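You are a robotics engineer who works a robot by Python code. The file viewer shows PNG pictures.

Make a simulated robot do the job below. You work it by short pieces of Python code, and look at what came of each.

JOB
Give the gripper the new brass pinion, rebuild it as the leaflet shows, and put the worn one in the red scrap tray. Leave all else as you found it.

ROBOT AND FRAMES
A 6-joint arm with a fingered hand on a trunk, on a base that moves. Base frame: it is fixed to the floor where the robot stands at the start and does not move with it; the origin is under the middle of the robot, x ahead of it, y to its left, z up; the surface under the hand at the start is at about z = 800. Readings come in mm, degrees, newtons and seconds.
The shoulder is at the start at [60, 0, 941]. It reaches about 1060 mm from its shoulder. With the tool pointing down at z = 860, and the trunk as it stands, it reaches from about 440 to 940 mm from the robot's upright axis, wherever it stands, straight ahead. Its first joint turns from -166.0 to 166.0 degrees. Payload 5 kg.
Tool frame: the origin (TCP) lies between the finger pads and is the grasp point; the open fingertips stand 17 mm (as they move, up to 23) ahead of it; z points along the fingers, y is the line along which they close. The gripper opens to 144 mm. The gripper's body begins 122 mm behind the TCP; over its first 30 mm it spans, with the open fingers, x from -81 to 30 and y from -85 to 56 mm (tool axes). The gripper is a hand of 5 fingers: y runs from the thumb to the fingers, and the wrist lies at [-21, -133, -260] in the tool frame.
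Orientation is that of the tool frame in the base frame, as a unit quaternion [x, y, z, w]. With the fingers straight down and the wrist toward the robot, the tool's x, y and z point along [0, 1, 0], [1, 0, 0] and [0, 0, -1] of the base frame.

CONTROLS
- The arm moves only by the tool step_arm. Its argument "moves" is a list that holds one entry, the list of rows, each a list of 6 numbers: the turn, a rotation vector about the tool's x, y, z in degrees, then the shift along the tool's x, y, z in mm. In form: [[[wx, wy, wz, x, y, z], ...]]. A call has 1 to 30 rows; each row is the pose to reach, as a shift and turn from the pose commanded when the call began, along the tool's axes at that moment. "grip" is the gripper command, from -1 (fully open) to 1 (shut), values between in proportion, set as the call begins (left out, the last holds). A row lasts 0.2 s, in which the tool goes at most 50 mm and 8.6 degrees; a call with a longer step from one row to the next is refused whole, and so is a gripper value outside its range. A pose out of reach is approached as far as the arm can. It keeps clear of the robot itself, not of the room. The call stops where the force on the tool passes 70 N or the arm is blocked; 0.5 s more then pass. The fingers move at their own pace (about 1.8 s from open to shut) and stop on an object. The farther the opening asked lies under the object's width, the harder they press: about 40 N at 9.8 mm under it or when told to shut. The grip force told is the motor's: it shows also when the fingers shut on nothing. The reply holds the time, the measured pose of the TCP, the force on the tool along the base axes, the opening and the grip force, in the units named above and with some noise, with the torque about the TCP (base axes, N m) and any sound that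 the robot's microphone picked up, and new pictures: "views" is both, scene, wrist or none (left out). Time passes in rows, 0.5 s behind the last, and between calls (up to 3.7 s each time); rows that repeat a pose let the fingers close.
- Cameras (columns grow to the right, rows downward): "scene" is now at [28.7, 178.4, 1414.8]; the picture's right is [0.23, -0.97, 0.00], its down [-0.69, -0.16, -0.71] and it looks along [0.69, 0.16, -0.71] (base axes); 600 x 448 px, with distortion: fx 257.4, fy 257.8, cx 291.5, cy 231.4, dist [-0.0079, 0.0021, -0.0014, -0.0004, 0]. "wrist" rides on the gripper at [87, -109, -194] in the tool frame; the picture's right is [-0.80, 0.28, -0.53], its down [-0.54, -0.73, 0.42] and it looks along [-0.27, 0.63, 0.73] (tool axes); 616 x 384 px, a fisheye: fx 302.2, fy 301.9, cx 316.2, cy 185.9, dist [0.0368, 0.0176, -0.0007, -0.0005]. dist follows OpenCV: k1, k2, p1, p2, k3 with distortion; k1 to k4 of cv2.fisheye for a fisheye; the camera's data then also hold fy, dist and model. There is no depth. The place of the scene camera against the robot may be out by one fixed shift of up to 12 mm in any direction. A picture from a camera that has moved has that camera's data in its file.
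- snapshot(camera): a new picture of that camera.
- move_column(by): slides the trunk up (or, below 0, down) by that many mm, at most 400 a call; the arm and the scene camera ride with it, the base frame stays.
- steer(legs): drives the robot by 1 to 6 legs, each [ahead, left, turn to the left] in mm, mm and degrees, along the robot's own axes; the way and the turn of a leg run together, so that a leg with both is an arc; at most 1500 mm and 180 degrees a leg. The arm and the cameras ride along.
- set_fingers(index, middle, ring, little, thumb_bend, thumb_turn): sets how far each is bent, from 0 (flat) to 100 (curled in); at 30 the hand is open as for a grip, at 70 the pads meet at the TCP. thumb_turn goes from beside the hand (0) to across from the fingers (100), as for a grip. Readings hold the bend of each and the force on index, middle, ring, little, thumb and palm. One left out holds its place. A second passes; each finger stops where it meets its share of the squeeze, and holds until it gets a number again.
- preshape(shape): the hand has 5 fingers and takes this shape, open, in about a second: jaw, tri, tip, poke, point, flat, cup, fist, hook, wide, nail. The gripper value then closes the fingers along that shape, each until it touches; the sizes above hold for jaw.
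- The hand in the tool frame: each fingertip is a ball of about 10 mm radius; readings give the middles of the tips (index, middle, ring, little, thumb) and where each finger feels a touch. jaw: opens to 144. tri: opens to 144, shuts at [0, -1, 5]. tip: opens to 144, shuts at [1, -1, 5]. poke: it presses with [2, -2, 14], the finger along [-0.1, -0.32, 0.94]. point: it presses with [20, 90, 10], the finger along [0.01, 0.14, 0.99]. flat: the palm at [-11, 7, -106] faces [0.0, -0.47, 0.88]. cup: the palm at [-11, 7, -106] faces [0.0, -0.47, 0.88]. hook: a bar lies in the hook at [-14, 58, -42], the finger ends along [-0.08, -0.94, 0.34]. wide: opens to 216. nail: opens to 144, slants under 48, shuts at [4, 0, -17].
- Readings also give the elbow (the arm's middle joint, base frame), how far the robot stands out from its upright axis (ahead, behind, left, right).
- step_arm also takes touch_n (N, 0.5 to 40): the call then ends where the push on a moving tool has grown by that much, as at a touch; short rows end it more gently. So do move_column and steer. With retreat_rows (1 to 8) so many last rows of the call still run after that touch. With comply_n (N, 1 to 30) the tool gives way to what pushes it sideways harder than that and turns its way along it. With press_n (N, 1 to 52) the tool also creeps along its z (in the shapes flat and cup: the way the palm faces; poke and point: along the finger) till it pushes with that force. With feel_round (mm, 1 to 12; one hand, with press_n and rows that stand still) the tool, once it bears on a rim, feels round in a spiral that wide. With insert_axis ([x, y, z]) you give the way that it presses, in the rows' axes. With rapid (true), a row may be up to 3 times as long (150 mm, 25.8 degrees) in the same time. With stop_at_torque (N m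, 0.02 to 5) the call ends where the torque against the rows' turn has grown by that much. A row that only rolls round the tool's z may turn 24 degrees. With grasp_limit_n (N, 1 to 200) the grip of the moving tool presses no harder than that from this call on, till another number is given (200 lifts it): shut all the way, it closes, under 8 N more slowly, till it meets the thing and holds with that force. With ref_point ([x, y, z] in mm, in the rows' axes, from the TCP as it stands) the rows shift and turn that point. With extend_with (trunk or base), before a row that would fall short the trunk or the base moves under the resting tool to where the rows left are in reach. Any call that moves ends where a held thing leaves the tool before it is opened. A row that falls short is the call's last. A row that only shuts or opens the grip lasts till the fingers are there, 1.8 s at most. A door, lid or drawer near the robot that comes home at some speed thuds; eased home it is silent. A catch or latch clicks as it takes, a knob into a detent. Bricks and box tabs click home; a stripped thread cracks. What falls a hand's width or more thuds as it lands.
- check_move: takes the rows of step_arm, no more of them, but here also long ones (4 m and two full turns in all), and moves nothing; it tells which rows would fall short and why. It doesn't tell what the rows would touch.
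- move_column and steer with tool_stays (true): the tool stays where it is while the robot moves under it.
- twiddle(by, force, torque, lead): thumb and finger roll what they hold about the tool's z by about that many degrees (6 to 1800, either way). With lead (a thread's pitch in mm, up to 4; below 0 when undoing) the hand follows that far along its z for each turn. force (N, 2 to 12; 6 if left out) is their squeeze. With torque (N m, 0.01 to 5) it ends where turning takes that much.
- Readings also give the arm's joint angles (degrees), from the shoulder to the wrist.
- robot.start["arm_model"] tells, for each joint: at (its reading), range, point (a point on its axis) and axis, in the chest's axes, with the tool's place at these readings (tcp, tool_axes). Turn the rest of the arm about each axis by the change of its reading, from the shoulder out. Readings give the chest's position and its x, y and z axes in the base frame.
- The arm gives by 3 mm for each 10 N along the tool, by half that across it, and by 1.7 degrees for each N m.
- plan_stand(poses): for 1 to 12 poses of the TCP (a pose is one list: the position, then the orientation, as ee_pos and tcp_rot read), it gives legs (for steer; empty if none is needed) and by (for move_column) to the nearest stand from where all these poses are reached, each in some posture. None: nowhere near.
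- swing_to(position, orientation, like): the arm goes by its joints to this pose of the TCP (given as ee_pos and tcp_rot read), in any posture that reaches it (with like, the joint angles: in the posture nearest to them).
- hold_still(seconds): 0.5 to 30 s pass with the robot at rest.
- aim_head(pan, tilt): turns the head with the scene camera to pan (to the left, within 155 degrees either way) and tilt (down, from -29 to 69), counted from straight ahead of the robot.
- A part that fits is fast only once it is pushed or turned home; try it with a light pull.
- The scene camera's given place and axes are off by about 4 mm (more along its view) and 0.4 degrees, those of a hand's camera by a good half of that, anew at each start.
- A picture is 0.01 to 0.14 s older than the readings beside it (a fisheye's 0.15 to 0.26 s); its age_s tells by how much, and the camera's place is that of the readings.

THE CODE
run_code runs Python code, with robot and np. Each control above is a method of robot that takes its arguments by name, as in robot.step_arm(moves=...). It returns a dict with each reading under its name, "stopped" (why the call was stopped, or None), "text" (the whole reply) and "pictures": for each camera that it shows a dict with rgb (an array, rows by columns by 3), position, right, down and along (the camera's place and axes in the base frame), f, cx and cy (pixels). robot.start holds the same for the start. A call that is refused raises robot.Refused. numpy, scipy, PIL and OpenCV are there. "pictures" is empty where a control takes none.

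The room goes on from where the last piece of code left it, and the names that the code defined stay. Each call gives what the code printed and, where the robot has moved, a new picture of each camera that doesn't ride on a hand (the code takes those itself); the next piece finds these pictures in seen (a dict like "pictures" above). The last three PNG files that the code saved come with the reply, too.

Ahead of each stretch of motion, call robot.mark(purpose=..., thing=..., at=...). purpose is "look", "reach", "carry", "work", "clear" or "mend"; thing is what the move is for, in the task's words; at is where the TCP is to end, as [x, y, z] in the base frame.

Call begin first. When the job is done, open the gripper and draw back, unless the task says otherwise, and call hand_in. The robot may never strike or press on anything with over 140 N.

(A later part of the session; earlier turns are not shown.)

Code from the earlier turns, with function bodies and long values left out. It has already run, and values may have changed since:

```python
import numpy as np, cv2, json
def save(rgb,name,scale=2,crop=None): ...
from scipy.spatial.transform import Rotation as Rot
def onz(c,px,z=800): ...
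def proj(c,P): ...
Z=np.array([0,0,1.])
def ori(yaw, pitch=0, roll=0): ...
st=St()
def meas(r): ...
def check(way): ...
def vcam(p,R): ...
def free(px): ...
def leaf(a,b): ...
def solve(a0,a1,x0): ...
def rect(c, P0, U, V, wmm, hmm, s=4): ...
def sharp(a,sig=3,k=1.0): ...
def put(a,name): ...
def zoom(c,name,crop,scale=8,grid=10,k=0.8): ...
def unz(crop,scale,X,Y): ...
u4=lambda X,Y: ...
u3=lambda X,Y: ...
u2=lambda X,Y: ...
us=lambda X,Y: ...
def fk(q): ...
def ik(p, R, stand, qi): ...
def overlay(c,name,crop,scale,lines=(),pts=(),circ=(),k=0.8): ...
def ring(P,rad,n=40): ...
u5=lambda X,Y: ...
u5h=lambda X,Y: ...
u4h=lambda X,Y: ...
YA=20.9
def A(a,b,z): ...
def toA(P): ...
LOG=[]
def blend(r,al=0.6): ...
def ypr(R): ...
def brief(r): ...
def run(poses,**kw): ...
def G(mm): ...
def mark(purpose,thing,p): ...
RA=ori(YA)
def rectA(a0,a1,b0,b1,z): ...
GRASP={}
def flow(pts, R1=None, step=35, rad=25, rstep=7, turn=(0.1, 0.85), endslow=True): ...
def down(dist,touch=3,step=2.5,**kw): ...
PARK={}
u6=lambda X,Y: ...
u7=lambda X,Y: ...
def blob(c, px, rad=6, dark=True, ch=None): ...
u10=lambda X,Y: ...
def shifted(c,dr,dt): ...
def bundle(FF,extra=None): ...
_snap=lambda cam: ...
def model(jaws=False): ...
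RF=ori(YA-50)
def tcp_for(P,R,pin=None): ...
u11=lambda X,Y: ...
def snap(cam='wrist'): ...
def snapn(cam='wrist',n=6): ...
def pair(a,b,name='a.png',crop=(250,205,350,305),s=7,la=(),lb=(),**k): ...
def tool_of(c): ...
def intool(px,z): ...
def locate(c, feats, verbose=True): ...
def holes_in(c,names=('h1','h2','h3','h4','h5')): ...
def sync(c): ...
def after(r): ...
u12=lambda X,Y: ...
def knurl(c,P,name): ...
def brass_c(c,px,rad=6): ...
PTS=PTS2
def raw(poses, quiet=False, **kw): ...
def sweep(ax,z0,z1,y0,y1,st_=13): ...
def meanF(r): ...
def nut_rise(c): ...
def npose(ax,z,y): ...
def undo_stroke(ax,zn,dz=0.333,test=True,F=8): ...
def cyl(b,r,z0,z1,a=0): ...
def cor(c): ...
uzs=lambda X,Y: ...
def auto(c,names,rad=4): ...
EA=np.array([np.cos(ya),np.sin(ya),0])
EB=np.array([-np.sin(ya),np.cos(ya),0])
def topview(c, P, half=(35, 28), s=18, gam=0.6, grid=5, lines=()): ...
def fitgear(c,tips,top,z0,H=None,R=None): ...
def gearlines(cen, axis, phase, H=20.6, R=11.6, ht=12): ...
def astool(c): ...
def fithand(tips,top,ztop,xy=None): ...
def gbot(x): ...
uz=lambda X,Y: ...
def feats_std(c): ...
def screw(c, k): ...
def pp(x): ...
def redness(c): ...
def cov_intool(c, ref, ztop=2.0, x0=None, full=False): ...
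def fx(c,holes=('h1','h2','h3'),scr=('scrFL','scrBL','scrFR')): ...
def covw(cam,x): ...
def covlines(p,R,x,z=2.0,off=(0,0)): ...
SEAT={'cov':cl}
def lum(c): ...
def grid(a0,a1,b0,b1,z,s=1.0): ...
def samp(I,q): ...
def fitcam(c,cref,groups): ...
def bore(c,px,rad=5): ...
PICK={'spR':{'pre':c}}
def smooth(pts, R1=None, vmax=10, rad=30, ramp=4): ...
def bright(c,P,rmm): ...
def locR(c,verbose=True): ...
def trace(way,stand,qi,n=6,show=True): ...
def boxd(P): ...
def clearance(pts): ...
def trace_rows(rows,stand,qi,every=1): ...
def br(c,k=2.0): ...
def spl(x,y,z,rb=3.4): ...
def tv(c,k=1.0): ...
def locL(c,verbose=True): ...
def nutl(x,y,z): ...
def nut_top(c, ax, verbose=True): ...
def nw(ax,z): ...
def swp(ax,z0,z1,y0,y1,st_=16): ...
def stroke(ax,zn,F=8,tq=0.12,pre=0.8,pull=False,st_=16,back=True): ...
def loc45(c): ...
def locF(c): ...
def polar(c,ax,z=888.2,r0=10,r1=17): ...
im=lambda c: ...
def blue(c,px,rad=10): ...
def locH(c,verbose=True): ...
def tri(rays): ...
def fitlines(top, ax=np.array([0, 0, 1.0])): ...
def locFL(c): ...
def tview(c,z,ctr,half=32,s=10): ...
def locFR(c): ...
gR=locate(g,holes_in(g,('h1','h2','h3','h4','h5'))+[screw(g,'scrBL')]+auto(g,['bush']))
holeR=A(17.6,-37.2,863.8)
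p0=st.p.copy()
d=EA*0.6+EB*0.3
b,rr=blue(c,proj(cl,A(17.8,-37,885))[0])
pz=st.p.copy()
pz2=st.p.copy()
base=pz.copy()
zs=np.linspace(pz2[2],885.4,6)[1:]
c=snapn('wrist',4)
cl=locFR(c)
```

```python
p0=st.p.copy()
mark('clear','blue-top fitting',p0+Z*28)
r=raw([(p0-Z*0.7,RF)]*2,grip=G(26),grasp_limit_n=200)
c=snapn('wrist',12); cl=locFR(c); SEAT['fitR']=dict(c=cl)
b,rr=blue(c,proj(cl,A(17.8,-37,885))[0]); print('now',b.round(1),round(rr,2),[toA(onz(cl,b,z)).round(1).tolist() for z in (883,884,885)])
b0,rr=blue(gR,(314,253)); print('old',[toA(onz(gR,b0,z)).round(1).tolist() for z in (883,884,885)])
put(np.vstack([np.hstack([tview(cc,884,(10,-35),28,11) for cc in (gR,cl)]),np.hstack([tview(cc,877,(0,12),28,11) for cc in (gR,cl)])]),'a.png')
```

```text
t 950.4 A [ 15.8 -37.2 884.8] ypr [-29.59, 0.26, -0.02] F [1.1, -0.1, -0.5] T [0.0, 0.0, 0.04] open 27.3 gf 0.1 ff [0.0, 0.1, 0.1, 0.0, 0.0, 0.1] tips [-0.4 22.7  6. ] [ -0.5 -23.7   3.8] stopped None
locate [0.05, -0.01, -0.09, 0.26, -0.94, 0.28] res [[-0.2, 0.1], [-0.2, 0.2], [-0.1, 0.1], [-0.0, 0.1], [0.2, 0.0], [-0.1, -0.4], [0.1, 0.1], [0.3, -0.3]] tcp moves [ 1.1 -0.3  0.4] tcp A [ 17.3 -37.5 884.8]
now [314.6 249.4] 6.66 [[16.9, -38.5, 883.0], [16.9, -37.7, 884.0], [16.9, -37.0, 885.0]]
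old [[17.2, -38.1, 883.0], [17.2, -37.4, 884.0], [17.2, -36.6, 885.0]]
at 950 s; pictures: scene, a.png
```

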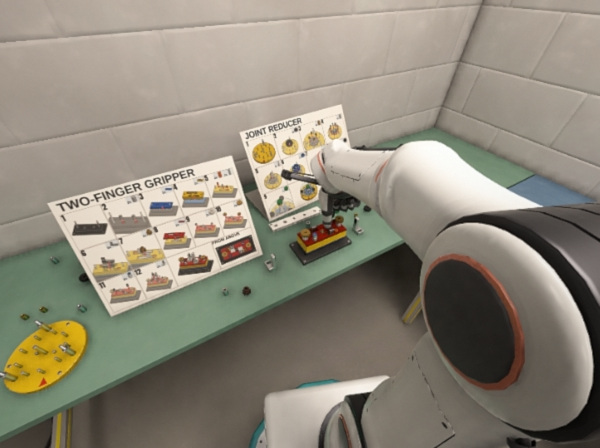

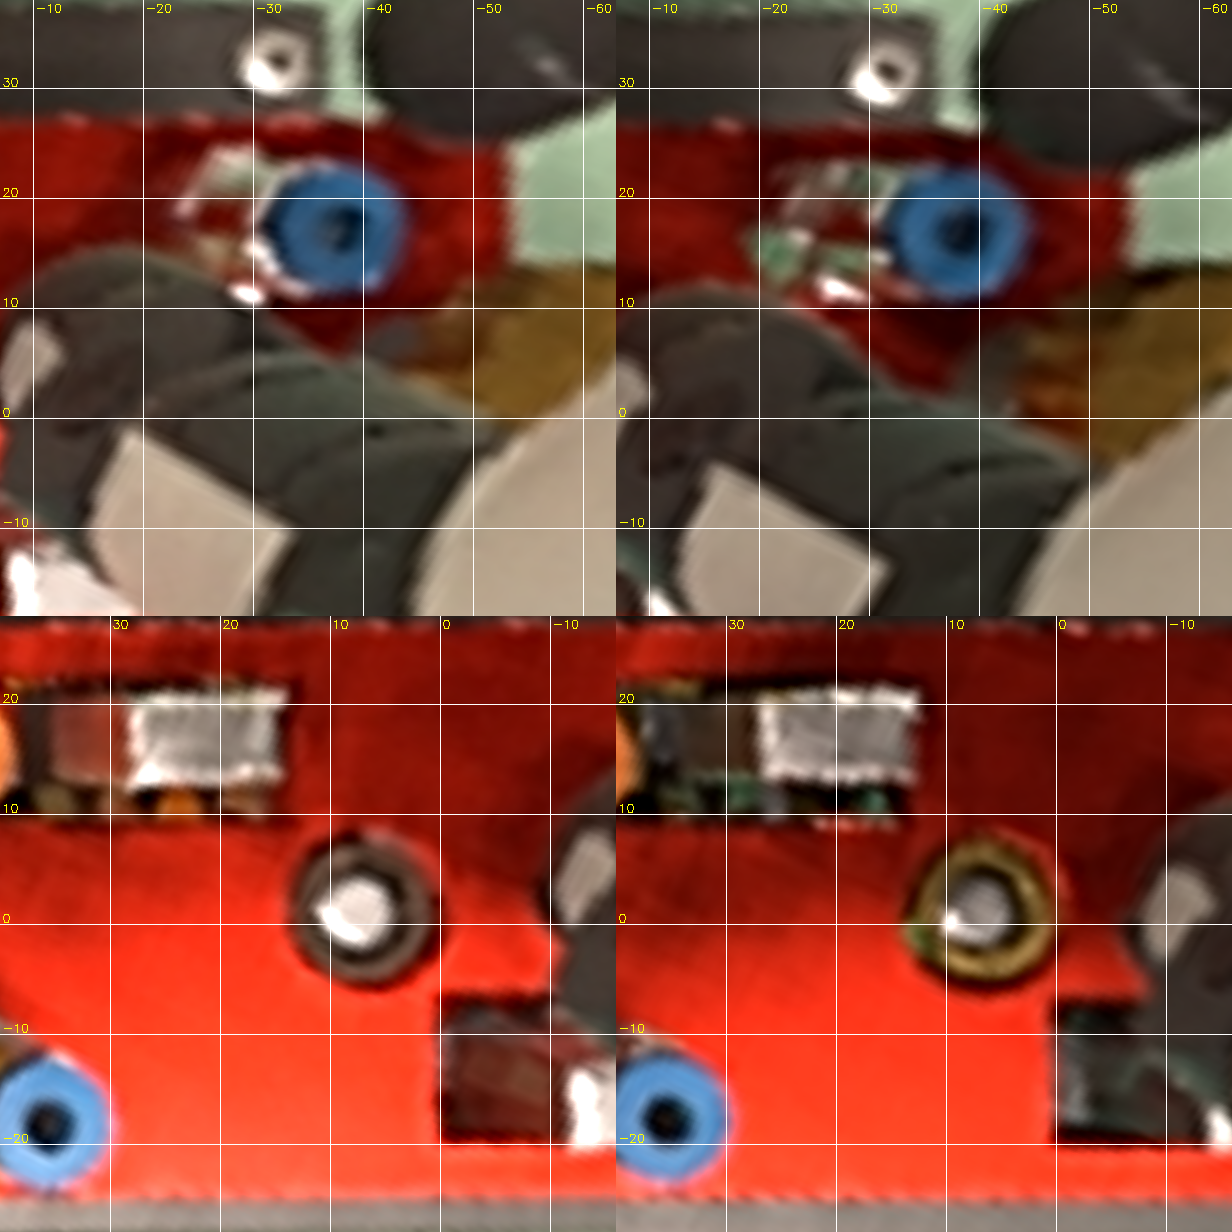

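```python
for k in ('jawR','jawL'):
    g=GRASP[k]; print(k,toA(g['pose'][0]),ypr(g['pose'][1]),'raw' in g['img'],'raw' in PARK[k]['img'],'raw' in PARK[k]['free'])
    brief(g['r']); print('park',toA(PARK[k]['pose'][0]),ypr(PARK[k]['pose'][1]))
for x in LOG:
    if 15<x['time_s']<48: brief(x)
crop=(220,170,400,330)
rows=[]
for k in ('jawR','jawL'):
    rows.append(np.hstack([zoom(tv(cc,1.2),None,crop,2.5,20) for cc in (GRASP[k]['pre'],GRASP[k]['img'],PARK[k]['img'],PARK[k]['free'])]))
put(np.vstack(rows),'a.png')
```

```text
jawR [  1.3 -14.9 912.4] [20.8 -0.2 -0.1] False False False
t 36.9 A [  1.3 -14.9 912.4] ypr [20.78, -0.19, -0.13] F [0.3, -0.4, 0.5] T [-0.03, -0.02, -0.02] open 10.3 gf 14.4 ff [10.3, 0.1, 0.0, 0.0, 9.6, 0.0] tips [ 2.1 11.9  5.6] [ -0.2 -17.7   4. ] stopped None
    ['mean force: [0.18, 0.12, 0.28]', 'touch: [[1.4, 5.0, 6.1], -, -, -, [0.0, -8.9, 4.1]]']
park [   0.6 -137.7  847.7] [20.8  0.2  0.1]
jawL [  0.4  11.  915.9] [21.1 -0.2  0. ] False False False
t 23.7 A [  0.4  11.  915.9] ypr [21.1, -0.16, 0.03] F [-0.3, 0.2, 0.2] T [0.02, -0.05, -0.04] open 11.6 gf 14.9 ff [12.9, 0.0, 0.1, 0.0, 12.4, 0.0] tips [ 2.5 13.1  4.9] [  1.  -17.7   3.6] stopped None
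    ['mean force: [0.15, 0.05, 0.12]', 'touch: [[1.3, 6.0, 5.5], -, -, -, [1.2, -8.5, 4.5]]']
park [ -8.2 169.3 854.6] [21.2  0.2 -0. ]
t 20.4 A [  0.3   9.9 953.7] ypr [21.19, 0.25, 0.03] F [0.2, 0.0, 0.3] T [0.03, -0.04, 0.02] open 40.1 gf 0.0 ff [0.0, 0.0, 0.0, 0.0, 0.0, 0.0] tips [-0.7 29.   5.7] [  0.5 -31.1   4.5] stopped None
t 21.6 A [  0.3  11.2 916.1] ypr [21.19, -0.16, 0.03] F [1.0, 0.5, 0.2] T [-0.01, 0.01, 0.01] open 40.7 gf 0.1 ff [0.0, 0.0, 0.0, 0.1, 0.0, 0.1] tips [-0.7 29.   5.7] [  0.5 -31.1   4.5] stopped None
t 23.7 A [  0.4  11.  915.9] ypr [21.1, -0.16, 0.03] F [-0.3, 0.2, 0.2] T [0.02, -0.05, -0.04] open 11.6 gf 14.9 ff [12.9, 0.0, 0.1, 0.0, 12.4, 0.0] tips [ 2.5 13.1  4.9] [  1.  -17.7   3.6] stopped None
    ['mean force: [0.15, 0.05, 0.12]', 'touch: [[1.3, 6.0, 5.5], -, -, -, [1.2, -8.5, 4.5]]']
t 25.5 A [  0.2  10.4 943.5] ypr [21.09, -0.25, -0.04] F [0.3, -0.3, -0.7] T [-0.02, -0.01, -0.05] open 9.8 gf 14.8 ff [10.6, 0.0, 0.0, 0.0, 10.7, 0.0] tips [2.8 8.8 5.1] [  0.3 -12.7   3.1] stopped None
    ['touch: [[2.7, 5.8, 4.7], -, -, -, [-0.1, -7.8, 3.3]]', 'heard: pop']
t 28.0 A [ -8.  168.4 865.3] ypr [21.19, 0.25, 0.03] F [0.1, 0.4, 0.0] T [-0.01, -0.01, -0.01] open 9.8 gf 15.0 ff [12.0, 0.0, 0.1, 0.0, 11.8, 0.1] tips [2.8 8.8 5.1] [  1.4 -12.6   2.7] stopped None
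    ['touch: [[1.9, 5.6, 3.5], -, -, -, [1.3, -7.7, 2.2]]']
t 29.9 A [ -8.2 169.3 854.6] ypr [21.19, 0.16, -0.03] F [-0.8, 0.4, -0.4] T [0.01, -0.02, -0.02] open 10.2 gf 14.6 ff [11.9, 0.0, 0.0, 0.2, 12.1, 0.1] tips [2.9 9.8 3.5] [  0.7 -13.8   2.6] stopped stopped in row 7: the force on the tool changed by as much as was asked; the commanded pose now lies on the row's line, as far along as the tool got
    ['touch: [[1.4, 4.6, 4.5], -, -, -, [1.4, -7.7, 3.4]]', "stopped in row 7: the force on the tool changed by as much as was asked; the commanded pose now lies on the row's line, as far along as the tool got"]
t 31.8 A [ -8.9 169.6 852.6] ypr [20.62, 0.09, 0.07] F [0.6, -0.3, -0.9] T [0.02, -0.01, 0.01] open 40.6 gf 0.1 ff [0.1, 0.0, 0.1, 0.0, 0.1, 0.0] tips [-0.6 30.7  6.6] [ -0.4 -31.2   4.2] stopped None
    ['mean force: [0.13, -0.04, 0.28]']
t 35.2 A [  1.3 -14.9 912.8] ypr [20.78, -0.19, -0.13] F [-0.6, -0.8, -0.7] T [-0.05, 0.04, 0.03] open 40.6 gf 0.1 ff [0.1, 0.0, 0.0, 0.1, 0.0, 0.0] tips [-0.6 30.7  6.6] [ -0.4 -31.2   4.2] stopped None
t 36.9 A [  1.3 -14.9 912.4] ypr [20.78, -0.19, -0.13] F [0.3, -0.4, 0.5] T [-0.03, -0.02, -0.02] open 10.3 gf 14.4 ff [10.3, 0.1, 0.0, 0.0, 9.6, 0.0] tips [ 2.1 11.9  5.6] [ -0.2 -17.7   4. ] stopped None
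    ['mean force: [0.18, 0.12, 0.28]', 'touch: [[1.4, 5.0, 6.1], -, -, -, [0.0, -8.9, 4.1]]']
t 38.8 A [  2.4 -15.4 941. ] ypr [20.78, -0.19, -0.13] F [-0.2, 0.2, 0.1] T [0.01, 0.0, 0.0] open 9.0 gf 13.7 ff [12.2, 0.0, 0.1, 0.0, 12.2, 0.1] tips [ 2.1 11.9  5.6] [ -0.2 -17.7   4. ] stopped None
    ['touch: [[2.9, 5.2, 5.8], -, -, -, [-0.1, -8.8, 3.9]]', 'heard: pop']
t 41.2 A [   1.5 -137.2  856.6] ypr [20.78, 0.19, 0.13] F [-0.9, 0.2, -0.2] T [0.02, -0.02, -0.01] open 9.0 gf 14.5 ff [12.2, 0.0, 0.1, 0.0, 12.3, 0.0] tips [ 2.1 11.9  5.6] [ -0.2 -17.7   4. ] stopped None
    ['touch: [[1.7, 5.4, 5.8], -, -, -, [0.4, -8.6, 4.6]]']
t 43.3 A [   0.6 -137.7  847.7] ypr [20.78, 0.19, 0.13] F [0.6, 0.1, 0.0] T [-0.01, -0.01, -0.02] open 9.9 gf 14.0 ff [13.3, 0.0, 0.1, 0.0, 13.5, 0.1] tips [ 2.1 11.9  5.6] [ -0.7 -16.6   4.3] stopped stopped in row 7: the force on the tool changed by as much as was asked; the commanded pose now lies on the row's line, as far along as the tool got
    ['touch: [[1.1, 4.9, 5.7], -, -, -, [0.7, -8.8, 3.9]]', "stopped in row 7: the force on the tool changed by as much as was asked; the commanded pose now lies on the row's line, as far along as the tool got"]
t 45.0 A [   0.7 -137.8  847.5] ypr [20.78, 0.19, 0.13] F [0.0, -0.7, -0.1] T [-0.03, 0.02, -0.02] open 37.4 gf 0.1 ff [0.0, 0.1, 0.0, 0.0, 0.1, 0.0] tips [ 0.2 28.1  5.7] [ -0.4 -29.4   3.7] stopped None
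    ['mean force: [-0.22, 0.14, 0.22]']
at 950 s; pictures: a.png
```

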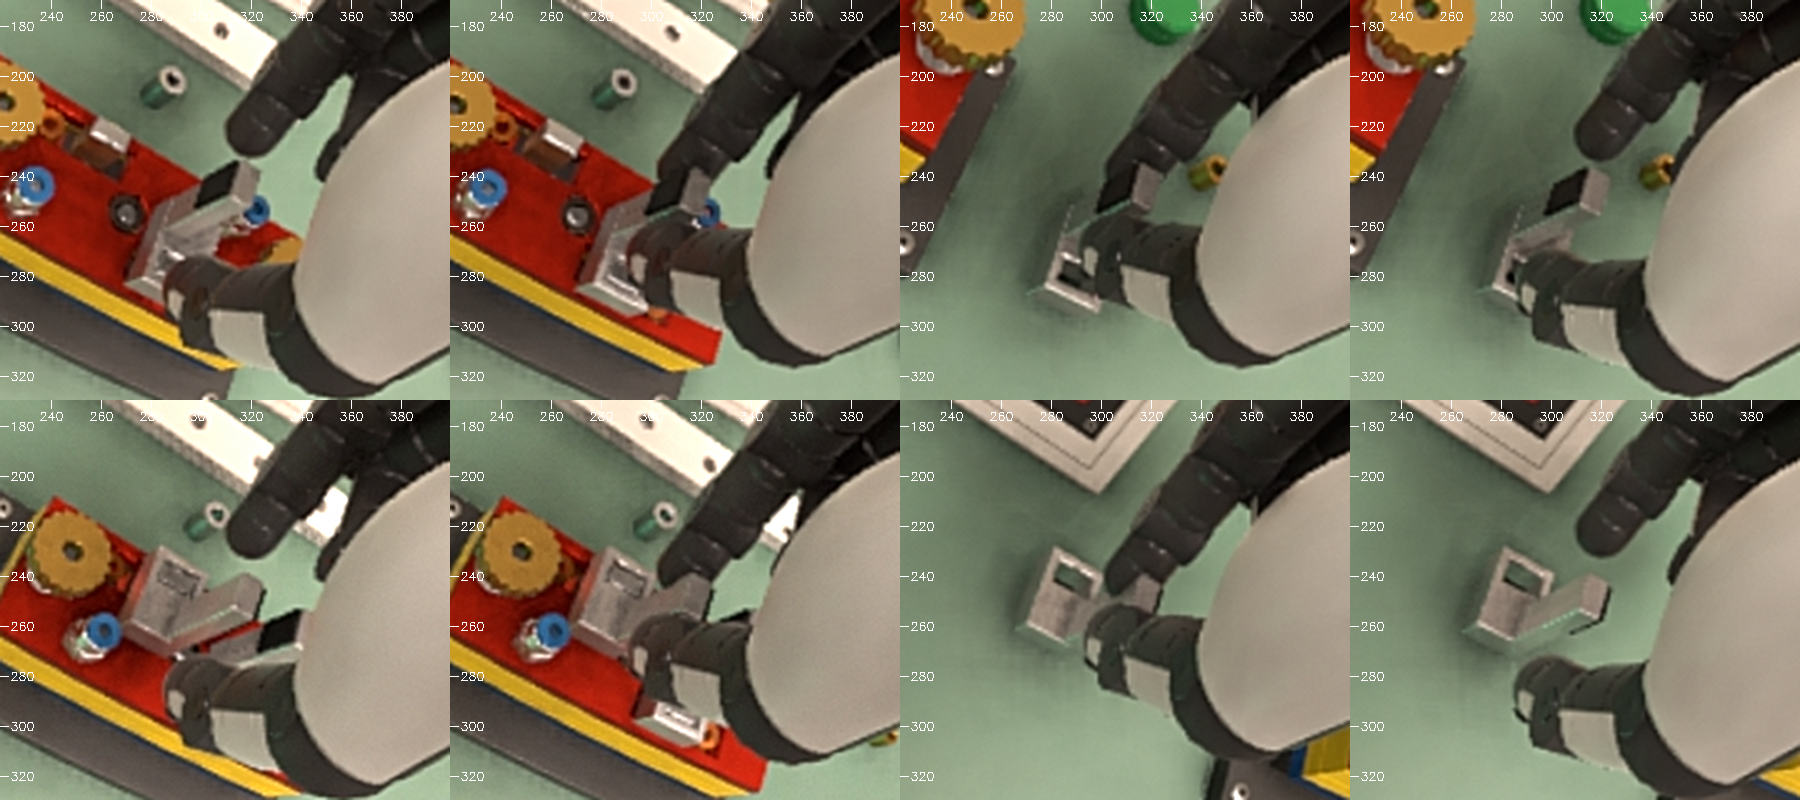

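```python
st.p=tool_of(cl)[0]; st.R=RF; p0=st.p.copy()
fR=cor(PARK['jawR']['free']); print('free tcp',toA(tool_of(fR)[0]),ypr(tool_of(fR)[1]))
gp=A(1.5,-138.5,847.5); hov=gp+Z*36
w1=[(p0+Z*z,RF) for z in (4,13,24)]
r=raw(w1,quiet=True) if False else None
st.p=p0+Z*24
w2=flow([p0+Z*35,A(5,-115,917),hov+Z*14,hov],RA,step=26,rad=22,turn=(0.05,0.85))
st.p=p0
print([(toA(p).round(0).tolist(),round(ypr(R)[0])) for p,R in w1+w2])
mark('reach','jaw',gp)
r=run(w1+w2+[w2[-1]],grip=G(32))
c=snapn('wrist',10); save(c['rgb'],'a.png',2)
```

```text
free tcp [   1.8 -137.1  847.4] [20.8  0.2  0.2]
[([17.0, -38.0, 889.0], -29), ([17.0, -38.0, 898.0], -29), ([17.0, -38.0, 909.0], -29), ([17.0, -39.0, 913.0], -29), ([16.0, -47.0, 918.0], -25), ([14.0, -60.0, 919.0], -18), ([11.0, -74.0, 918.0], -11), ([9.0, -88.0, 918.0], -4), ([7.0, -102.0, 917.0], 3), ([5.0, -115.0, 914.0], 10), ([3.0, -127.0, 907.0], 17), ([2.0, -136.0, 896.0], 21), ([2.0, -138.0, 888.0], 21), ([2.0, -138.0, 884.0], 21)]
t 954.6 A [   0.8 -137.4  883.8] ypr [20.52, -0.13, 0.19] F [-0.6, -0.9, -0.2] T [0.02, 0.03, 0.01] open 31.9 gf 0.1 ff [0.0, 0.0, 0.1, 0.0, 0.1, 0.0] tips [-0.3 25.2  4.6] [  0.2 -27.2   4. ] stopped None
at 955 s; pictures: scene, a.png
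```

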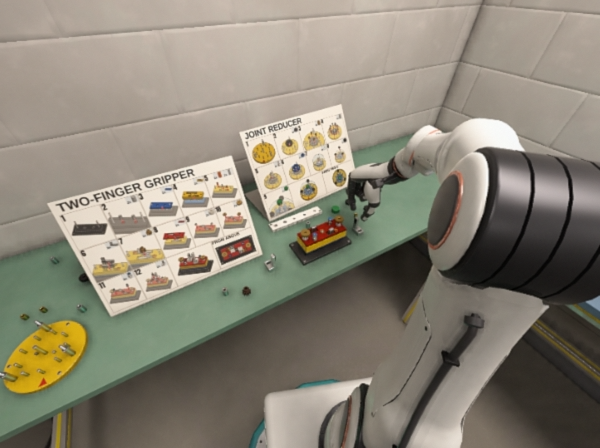

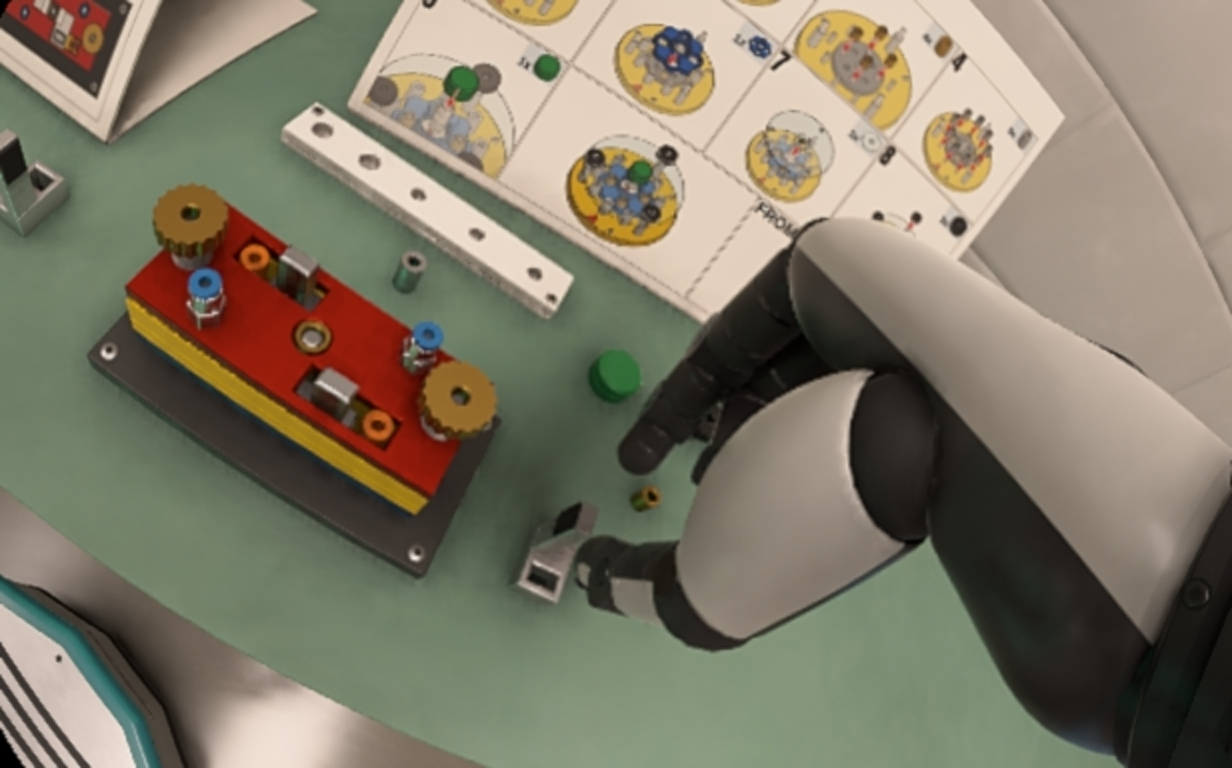

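```python
c=snapn('wrist',16)
def locJ(c,verbose=True,holes=('h1','h2','h3','h4','h5')):
    F=holes_in(c,holes)+[screw(c,k) for k in ('scrFL','scrFR')]+auto(c,['bufL','bufR','bush'])
    c1=locate(c,F,False); return locate(c,F+[(PTS['pin'],bright(c1,PTS['pin'],4))],verbose)
cj=locJ(c); JH=cj
def tview(c,z,ctr,half=32,s=10,k=1.3,g=5):
    u=np.arange(-half,half,1/s)+0.5/s; aa,bb=np.meshgrid(ctr[0]-u,ctr[1]-u,indexing='ij')
    P=A(0,0,z)+aa.reshape(-1,1)*EA+bb.reshape(-1,1)*EB
    px=proj(c,P).reshape(aa.shape+(2,)).astype(np.float32)
    im=cv2.remap(np.asarray(c['rgb'],np.float32),px[...,0],px[...,1],cv2.INTER_CUBIC)
    im=np.clip(sharp(im,s*0.8,0.8)*k,0,255).astype(np.uint8).copy(); o=im.copy()
    for v in range(int(np.ceil((ctr[1]-half)/g))*g,int(ctr[1]+half),g):
        X=int((ctr[1]+half-v)*s); cv2.line(o,(X,0),(X,im.shape[0]),(0,255,255),1)
    for v in range(int(np.ceil((ctr[0]-half)/g))*g,int(ctr[0]+half),g):
        Y=int((ctr[0]+half-v)*s); cv2.line(o,(0,Y),(im.shape[1],Y),(0,255,255),1)
    im=(im*0.65+o*0.35).astype(np.uint8).copy()
    for v in range(int(np.ceil((ctr[1]-half)/g))*g,int(ctr[1]+half),g): cv2.putText(im,str(v),(int((ctr[1]+half-v)*s)+2,12),0,0.4,(255,255,0),1)
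    for v in range(int(np.ceil((ctr[0]-half)/g))*g,int(ctr[0]+half),g): cv2.putText(im,str(v),(2,int((ctr[0]+half-v)*s)-2),0,0.4,(255,255,0),1)
    return im
put(np.vstack([np.hstack([tview(cj,817,(-8,-142),22,14),tview(cj,861.8,(-2,-138),22,14)]),np.hstack([tview(cj,877,(14,18),22,14),tview(cj,877,(-14,-18),22,14)])]),'a.png')
g=cor(GRASP['jawR']['pre']); gJ=locate(g,holes_in(g,('h1','h2','h3','h4'))+[screw(g,'scrFL')]+auto(g,['bush']))
g2=cor(GRASP['jawL']['pre']); gJL=locate(g2,holes_in(g2,('h1','h2','h3'))+[screw(g2,k) for k in ('scrFL','scrBL')]+auto(g2,['bush']))
put(np.vstack([np.hstack([tview(gJ,879.5,(-8,-18),22,14),tview(gJ,924.3,(-2,-14),22,14)]),np.hstack([tview(gJL,879.5,(8,18),22,14),tview(gJL,924.3,(2,14),22,14)])]),'b.png')
```

```text
locate [-0.06, 0.0, -0.05, -0.2, -2.07, 0.89] res [[0.1, 0.6], [-0.1, 0.0], [0.1, 0.1], [-0.2, 0.0], [-0.1, 0.2], [-0.2, 0.1], [0.5, -0.5], [0.2, -0.3], [-0.1, 0.4], [0.2, -0.1], [-0.4, -0.6]] tcp moves [1.4 1.5 0.1] tcp A [   3.4 -136.5  884. ]
locate [-0.03, -0.04, -0.0, -0.26, -0.0, -0.14] res [[-0.1, 0.0], [-0.0, 0.0], [-0.1, -0.1], [0.1, 0.3], [-0.0, -0.0], [0.2, -0.2]] tcp moves [-0.4  0.2 -0.2] tcp A [  0.6 -16.4 912.5]
locate [0.02, -0.05, 0.03, -0.46, -0.2, 0.22] res [[0.1, -0.0], [-0.0, 0.0], [-0.1, -0.1], [-0.0, -0.2], [0.0, 0.2], [-0.0, 0.0]] tcp moves [-0.1  0.7 -0.4] tcp A [  1.5  11.6 915.7]
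at 955 s; pictures: a.png, b.png
```

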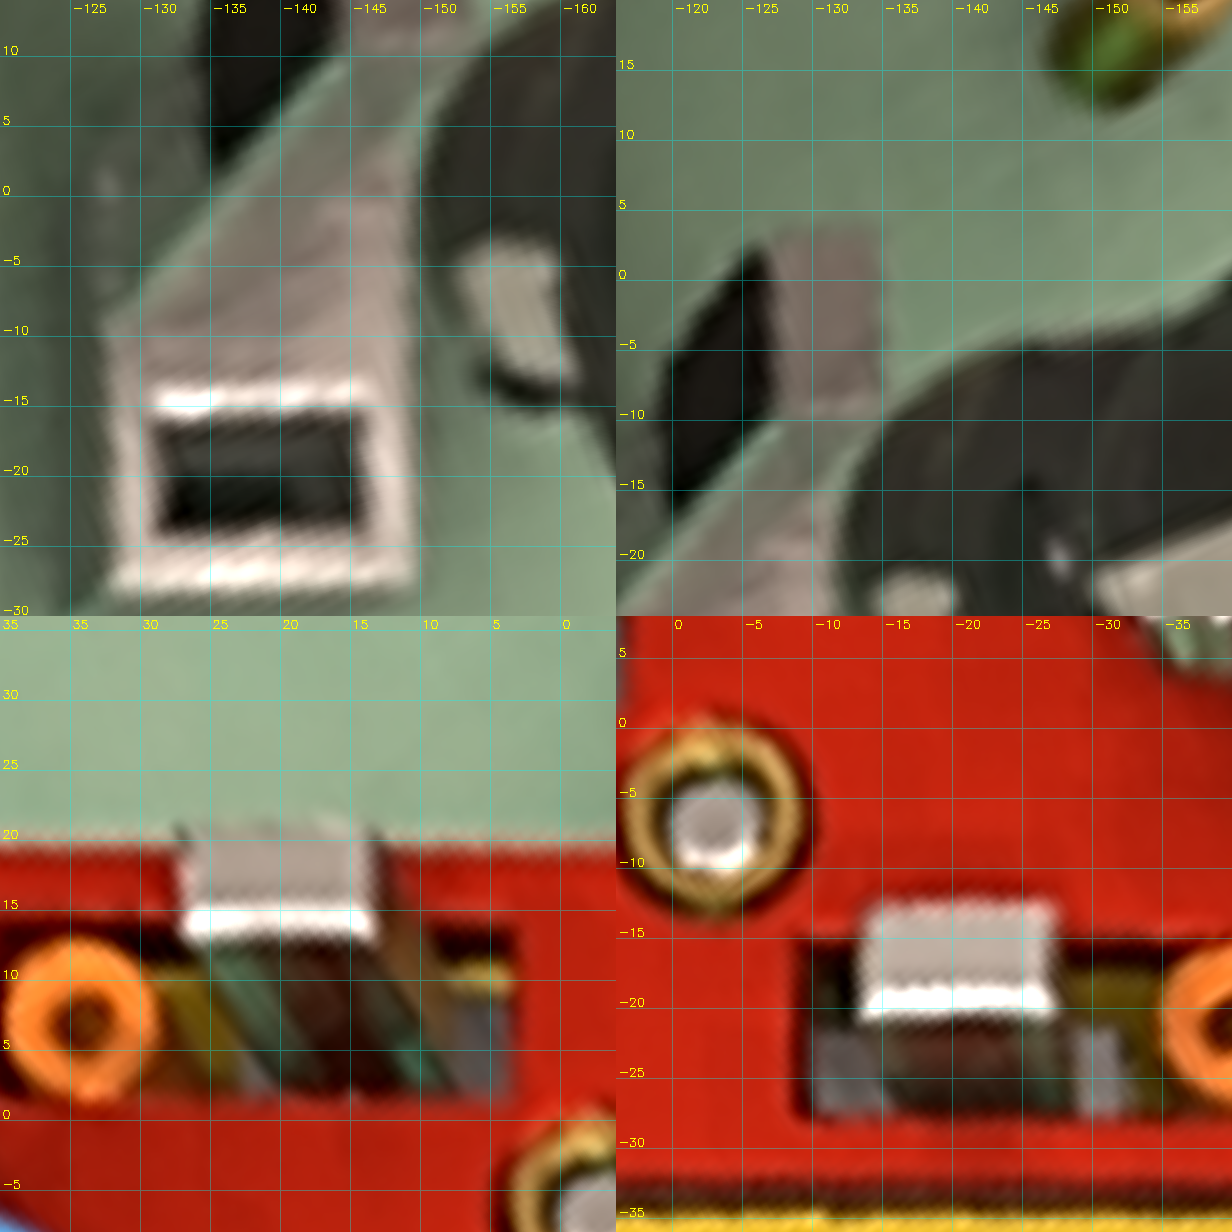

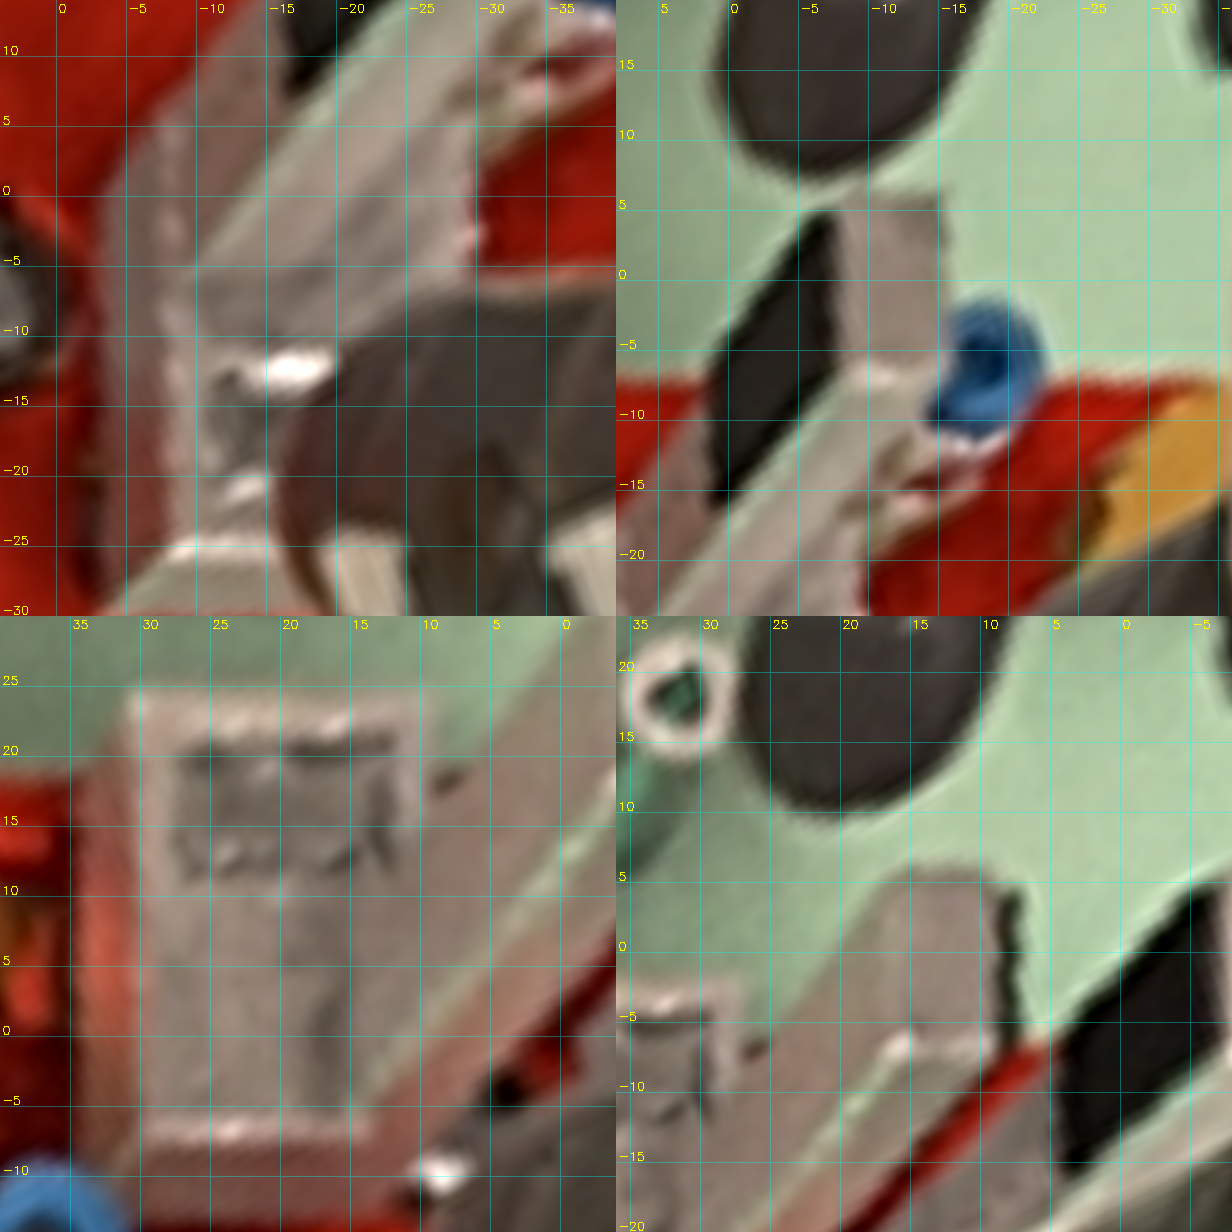

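```python
st.p=tool_of(cj)[0]; st.R=RA; p0=st.p.copy()
RJ=ori(YA-1.0); gp=A(-2.1,-133.0,848.7)
mark('reach','jaw',gp)
way=[(p0+(gp-p0)*np.array([min(1,f*2.2),min(1,f*2.2),f]),RJ) for f in (0.15,0.45,0.75,0.92,1,1)]
r=raw(way)
c=snapn('wrist',12); cj=locate(c,holes_in(c,('h2','h3','h4','h5'))+[screw(c,k) for k in ('scrFR',)]+auto(c,['bufR','bush']))
p,R=tool_of(cj); print(ypr(R))
def jawmodel(sign):
    # jaw frame: origin under the middle of the socket, x along a, y along b, z up; sign +1 is the left jaw
    def box(a0,a1,b0,b1,z): 
        cs=np.array([(a0,b0),(a1,b0),(a1,b1),(a0,b1),(a0,b0)],float); o=[]
        for i in range(4):
            for f in np.linspace(0,1,6): o.append(np.r_[(cs[i]+(cs[i+1]-cs[i])*f)*sign,z])
        return np.array(o)
    return [box(-23.2,8.2,-10.8,10.8,15.5),box(-23.2,8.2,-10.8,10.8,0),box(-4.5,4.5,-7.5,7.5,15.5),box(-23.2,-9.7,-11.4,-3.6,60.3)]
def place(m,o,Rm): return [o+(Rm@L.T).T for L in m]
RA0=np.c_[EA,EB,Z]
oR=A(-19.7,-138.8,801.5); Rm=RA0@Rot.from_euler('z',2,degrees=True).as_matrix()
a1=overlay(dict(cj,rgb=np.clip(cj['rgb']*1.3,0,255)),None,(260,220,340,310),8,place(jawmodel(-1),oR,Rm))
a2=overlay(dict(JH,rgb=np.clip(JH['rgb']*1.3,0,255)),None,(240,230,320,320),8,place(jawmodel(-1),oR,Rm))
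put(np.hstack([a1,a2]),'a.png')
print('post in tool',(R.T@(A(-3.1,-131,861.8)-p)).round(1))
```

```text
t 955.9 A [  -5.3 -134.2  849.9] ypr [19.79, -0.04, 0.25] F [-0.8, -0.1, 0.3] T [-0.01, 0.03, -0.01] open 31.9 gf 0.1 ff [0.0, 0.1, 0.0, 0.0, 0.0, 0.1] tips [-0.3 25.2  4.6] [  0.2 -27.2   4. ] stopped None
locate [0.12, 0.02, -0.04, 0.31, -2.1, 0.97] res [[-0.1, 0.1], [-0.2, 0.0], [-0.0, -0.0], [0.1, 0.4], [0.2, -0.4], [-0.1, 0.1], [0.1, -0.3]] tcp moves [2.3 1.6 0.5] tcp A [  -4.  -134.1  849.5]
[19.8 -0.1  0.2]
post in tool [  3.1   0.8 -12.3]
at 956 s; pictures: scene, a.png
```

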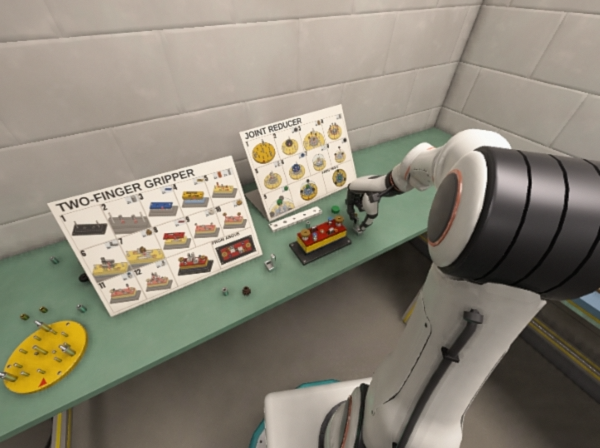

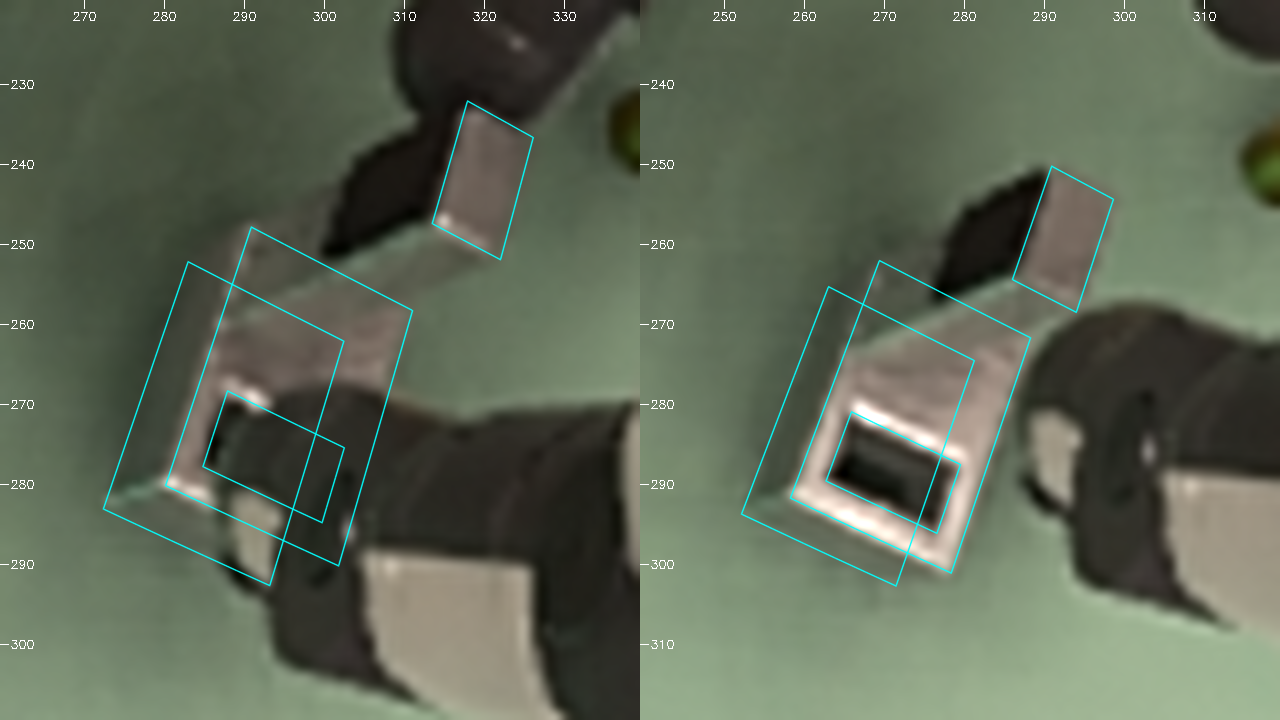

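```python
st.p=tool_of(cj)[0]; st.R=RJ; p1=st.p+EA*1.3+EB*0.9-Z*0.4
r=raw([(p1,RJ)]*2,quiet=True)
def locT(c): return locate(c,holes_in(c,('h2','h3','h4','h5'))+[screw(c,k) for k in ('scrFR',)]+auto(c,['bufR','bush']))
cpre=locT(snapn('wrist',8)); p,R=tool_of(cpre); print('post in tool',(R.T@(A(-3.1,-131,861.8)-p)).round(1))
st.p=p
r=raw([(p,RJ)],grip=1,grasp_limit_n=14)
cj=locT(snapn('wrist',12)); PICK['jawR']=dict(pre=cpre,img=cj,r=r)
a1=overlay(dict(cpre,rgb=np.clip(cpre['rgb']*1.3,0,255)),None,(260,220,340,310),8,place(jawmodel(-1),oR,Rm))
a2=overlay(dict(cj,rgb=np.clip(cj['rgb']*1.3,0,255)),None,(260,220,340,310),8,place(jawmodel(-1),oR,Rm))
put(np.hstack([a1,a2]),'a.png')
```

```text
locate [0.08, -0.03, -0.07, -0.54, -0.87, 0.19] res [[-0.1, 0.0], [-0.1, 0.0], [-0.0, -0.0], [0.1, 0.4], [0.5, -0.3], [-0.4, 0.1], [0.1, -0.2]] tcp moves [ 0.4  1.3 -0. ] tcp A [  -2.7 -133.5  848.4]
post in tool [  2.4  -0.5 -13.4]
t 958.2 A [  -3.8 -134.1  848.5] ypr [19.7, -0.04, 0.25] F [0.0, -0.9, 0.1] T [0.03, 0.0, -0.01] open 9.0 gf 13.8 ff [13.5, 0.0, 0.0, 0.0, 13.4, 0.0] tips [ 2.1 15.2  6.4] [  0.  -14.7   3.5] stopped None
    ['mean force: [0.13, 0.14, 0.17]', 'touch: [[0.9, 8.4, 5.9], -, -, -, [1.0, -4.9, 4.3]]']
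locate [0.09, -0.03, -0.04, -0.74, -1.34, 0.26] res [[-0.1, 0.0], [-0.1, 0.0], [-0.1, 0.2], [0.2, 0.3], [0.4, -0.4], [-0.3, 0.1], [0.0, -0.4]] tcp moves [0.6 1.8 0. ] tcp A [  -2.5 -133.1  848.6]
at 958 s; pictures: scene, a.png
```

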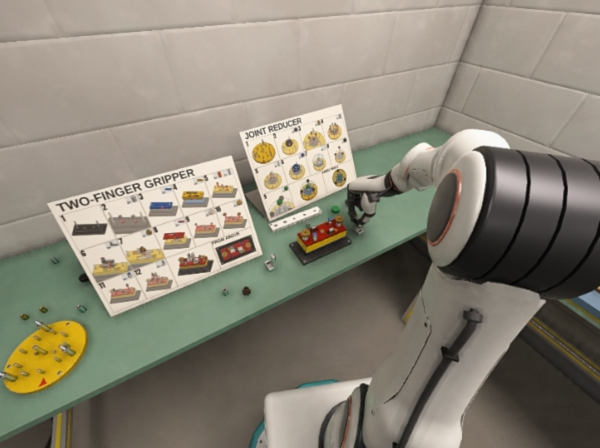

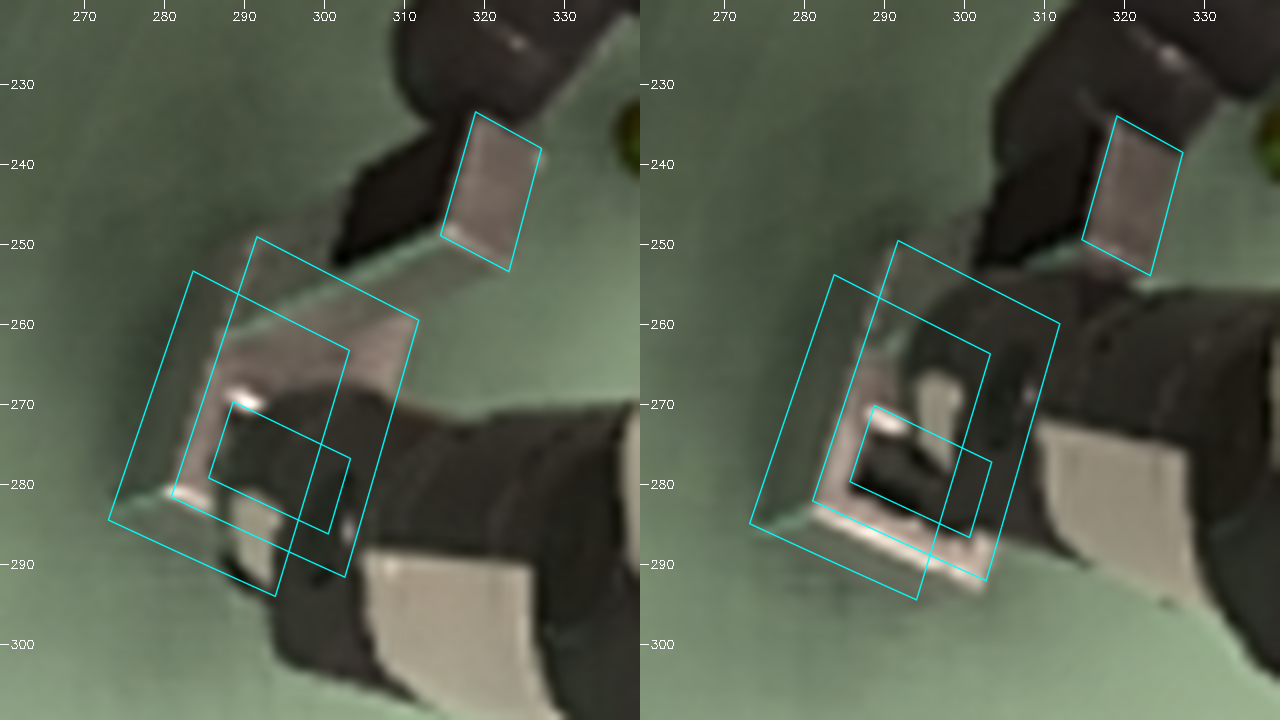

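```python
st.p=tool_of(cj)[0]; st.R=RJ; p0=st.p.copy()
p,R=tool_of(cj)
JO=R.T@(oR-EA*1.4-p); JR=Rot.from_euler('x',1.5,degrees=True).as_matrix()@R.T@Rm   # the jaw in the tool frame
print(JO.round(1),(JO+JR@np.array([16.45,7.5,60.3])).round(1))
tangR=A(-16.6,-20.4,877); Rtang=RA0@Rot.from_euler('z',0.7,degrees=True).as_matrix()
Rj=Rtang@JR.T; print(ypr(Rj))
fin=tangR-Z*12.7-Rj@JO; hov=fin+Z*21; print(toA(fin))
mark('carry','jaw',fin)
w1=[(p0+Z*z,RJ) for z in (2,8,20)]
st.p=p0+Z*20
w2=flow([p0+Z*100,hov+Z*16,hov],Rj,step=24,rad=26)
st.p=p0
print([toA(p).round(0).tolist() for p,R in w1+w2])
r=raw(w1+w2+[w2[-1]])
c=snapn('wrist',16); save(c['rgb'],'b.png',2)
def locA(c,verbose=True):
    F=holes_in(c,('h1','h2','h3','h4'))+[screw(c,'scrFL')]+auto(c,['bush','bufL'])
    return locate(c,F,verbose)
cj=locA(c)
overlay(tv(c,1.3),'a.png',(255,225,340,305),12,place(jawmodel(-1),JO,JR))
```

```text
[ -5.9 -18.3  47.1] [  2.3  -0.9 -12.8]
[18.4 -0.1 -1.3]
[  0.9 -15.1 911.8]
[[-2.0, -133.0, 851.0], [-2.0, -133.0, 857.0], [-2.0, -133.0, 869.0], [-2.0, -133.0, 876.0], [-2.0, -133.0, 892.0], [-2.0, -133.0, 913.0], [-2.0, -131.0, 935.0], [-2.0, -115.0, 948.0], [-1.0, -93.0, 949.0], [-1.0, -71.0, 949.0], [-0.0, -49.0, 949.0], [1.0, -27.0, 947.0], [1.0, -16.0, 939.0], [1.0, -15.0, 933.0]]
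t 961.4 A [  0.4 -14.8 933.6] ypr [18.39, -0.05, -1.31] F [-0.3, 0.3, -0.8] T [0.03, -0.02, -0.01] open 9.1 gf 13.7 ff [13.3, 0.1, 0.1, 0.1, 13.4, 0.0] tips [ 2.1 15.2  6.4] [  0.  -14.7   3.5] stopped None
    ['touch: [[0.9, 8.0, 6.8], -, -, -, [0.7, -6.3, 3.8]]']
locate [0.02, 0.17, 0.03, 0.32, -0.42, 0.08] res [[0.0, -0.1], [-0.2, 0.2], [-0.0, -0.0], [0.3, 0.2], [0.2, -0.1], [0.3, -0.1], [-0.5, -0.1]] tcp moves [ 0.8 -0.3  0.7] tcp A [  1.1 -15.3 934.8]
at 961 s; pictures: scene, b.png, a.png
```

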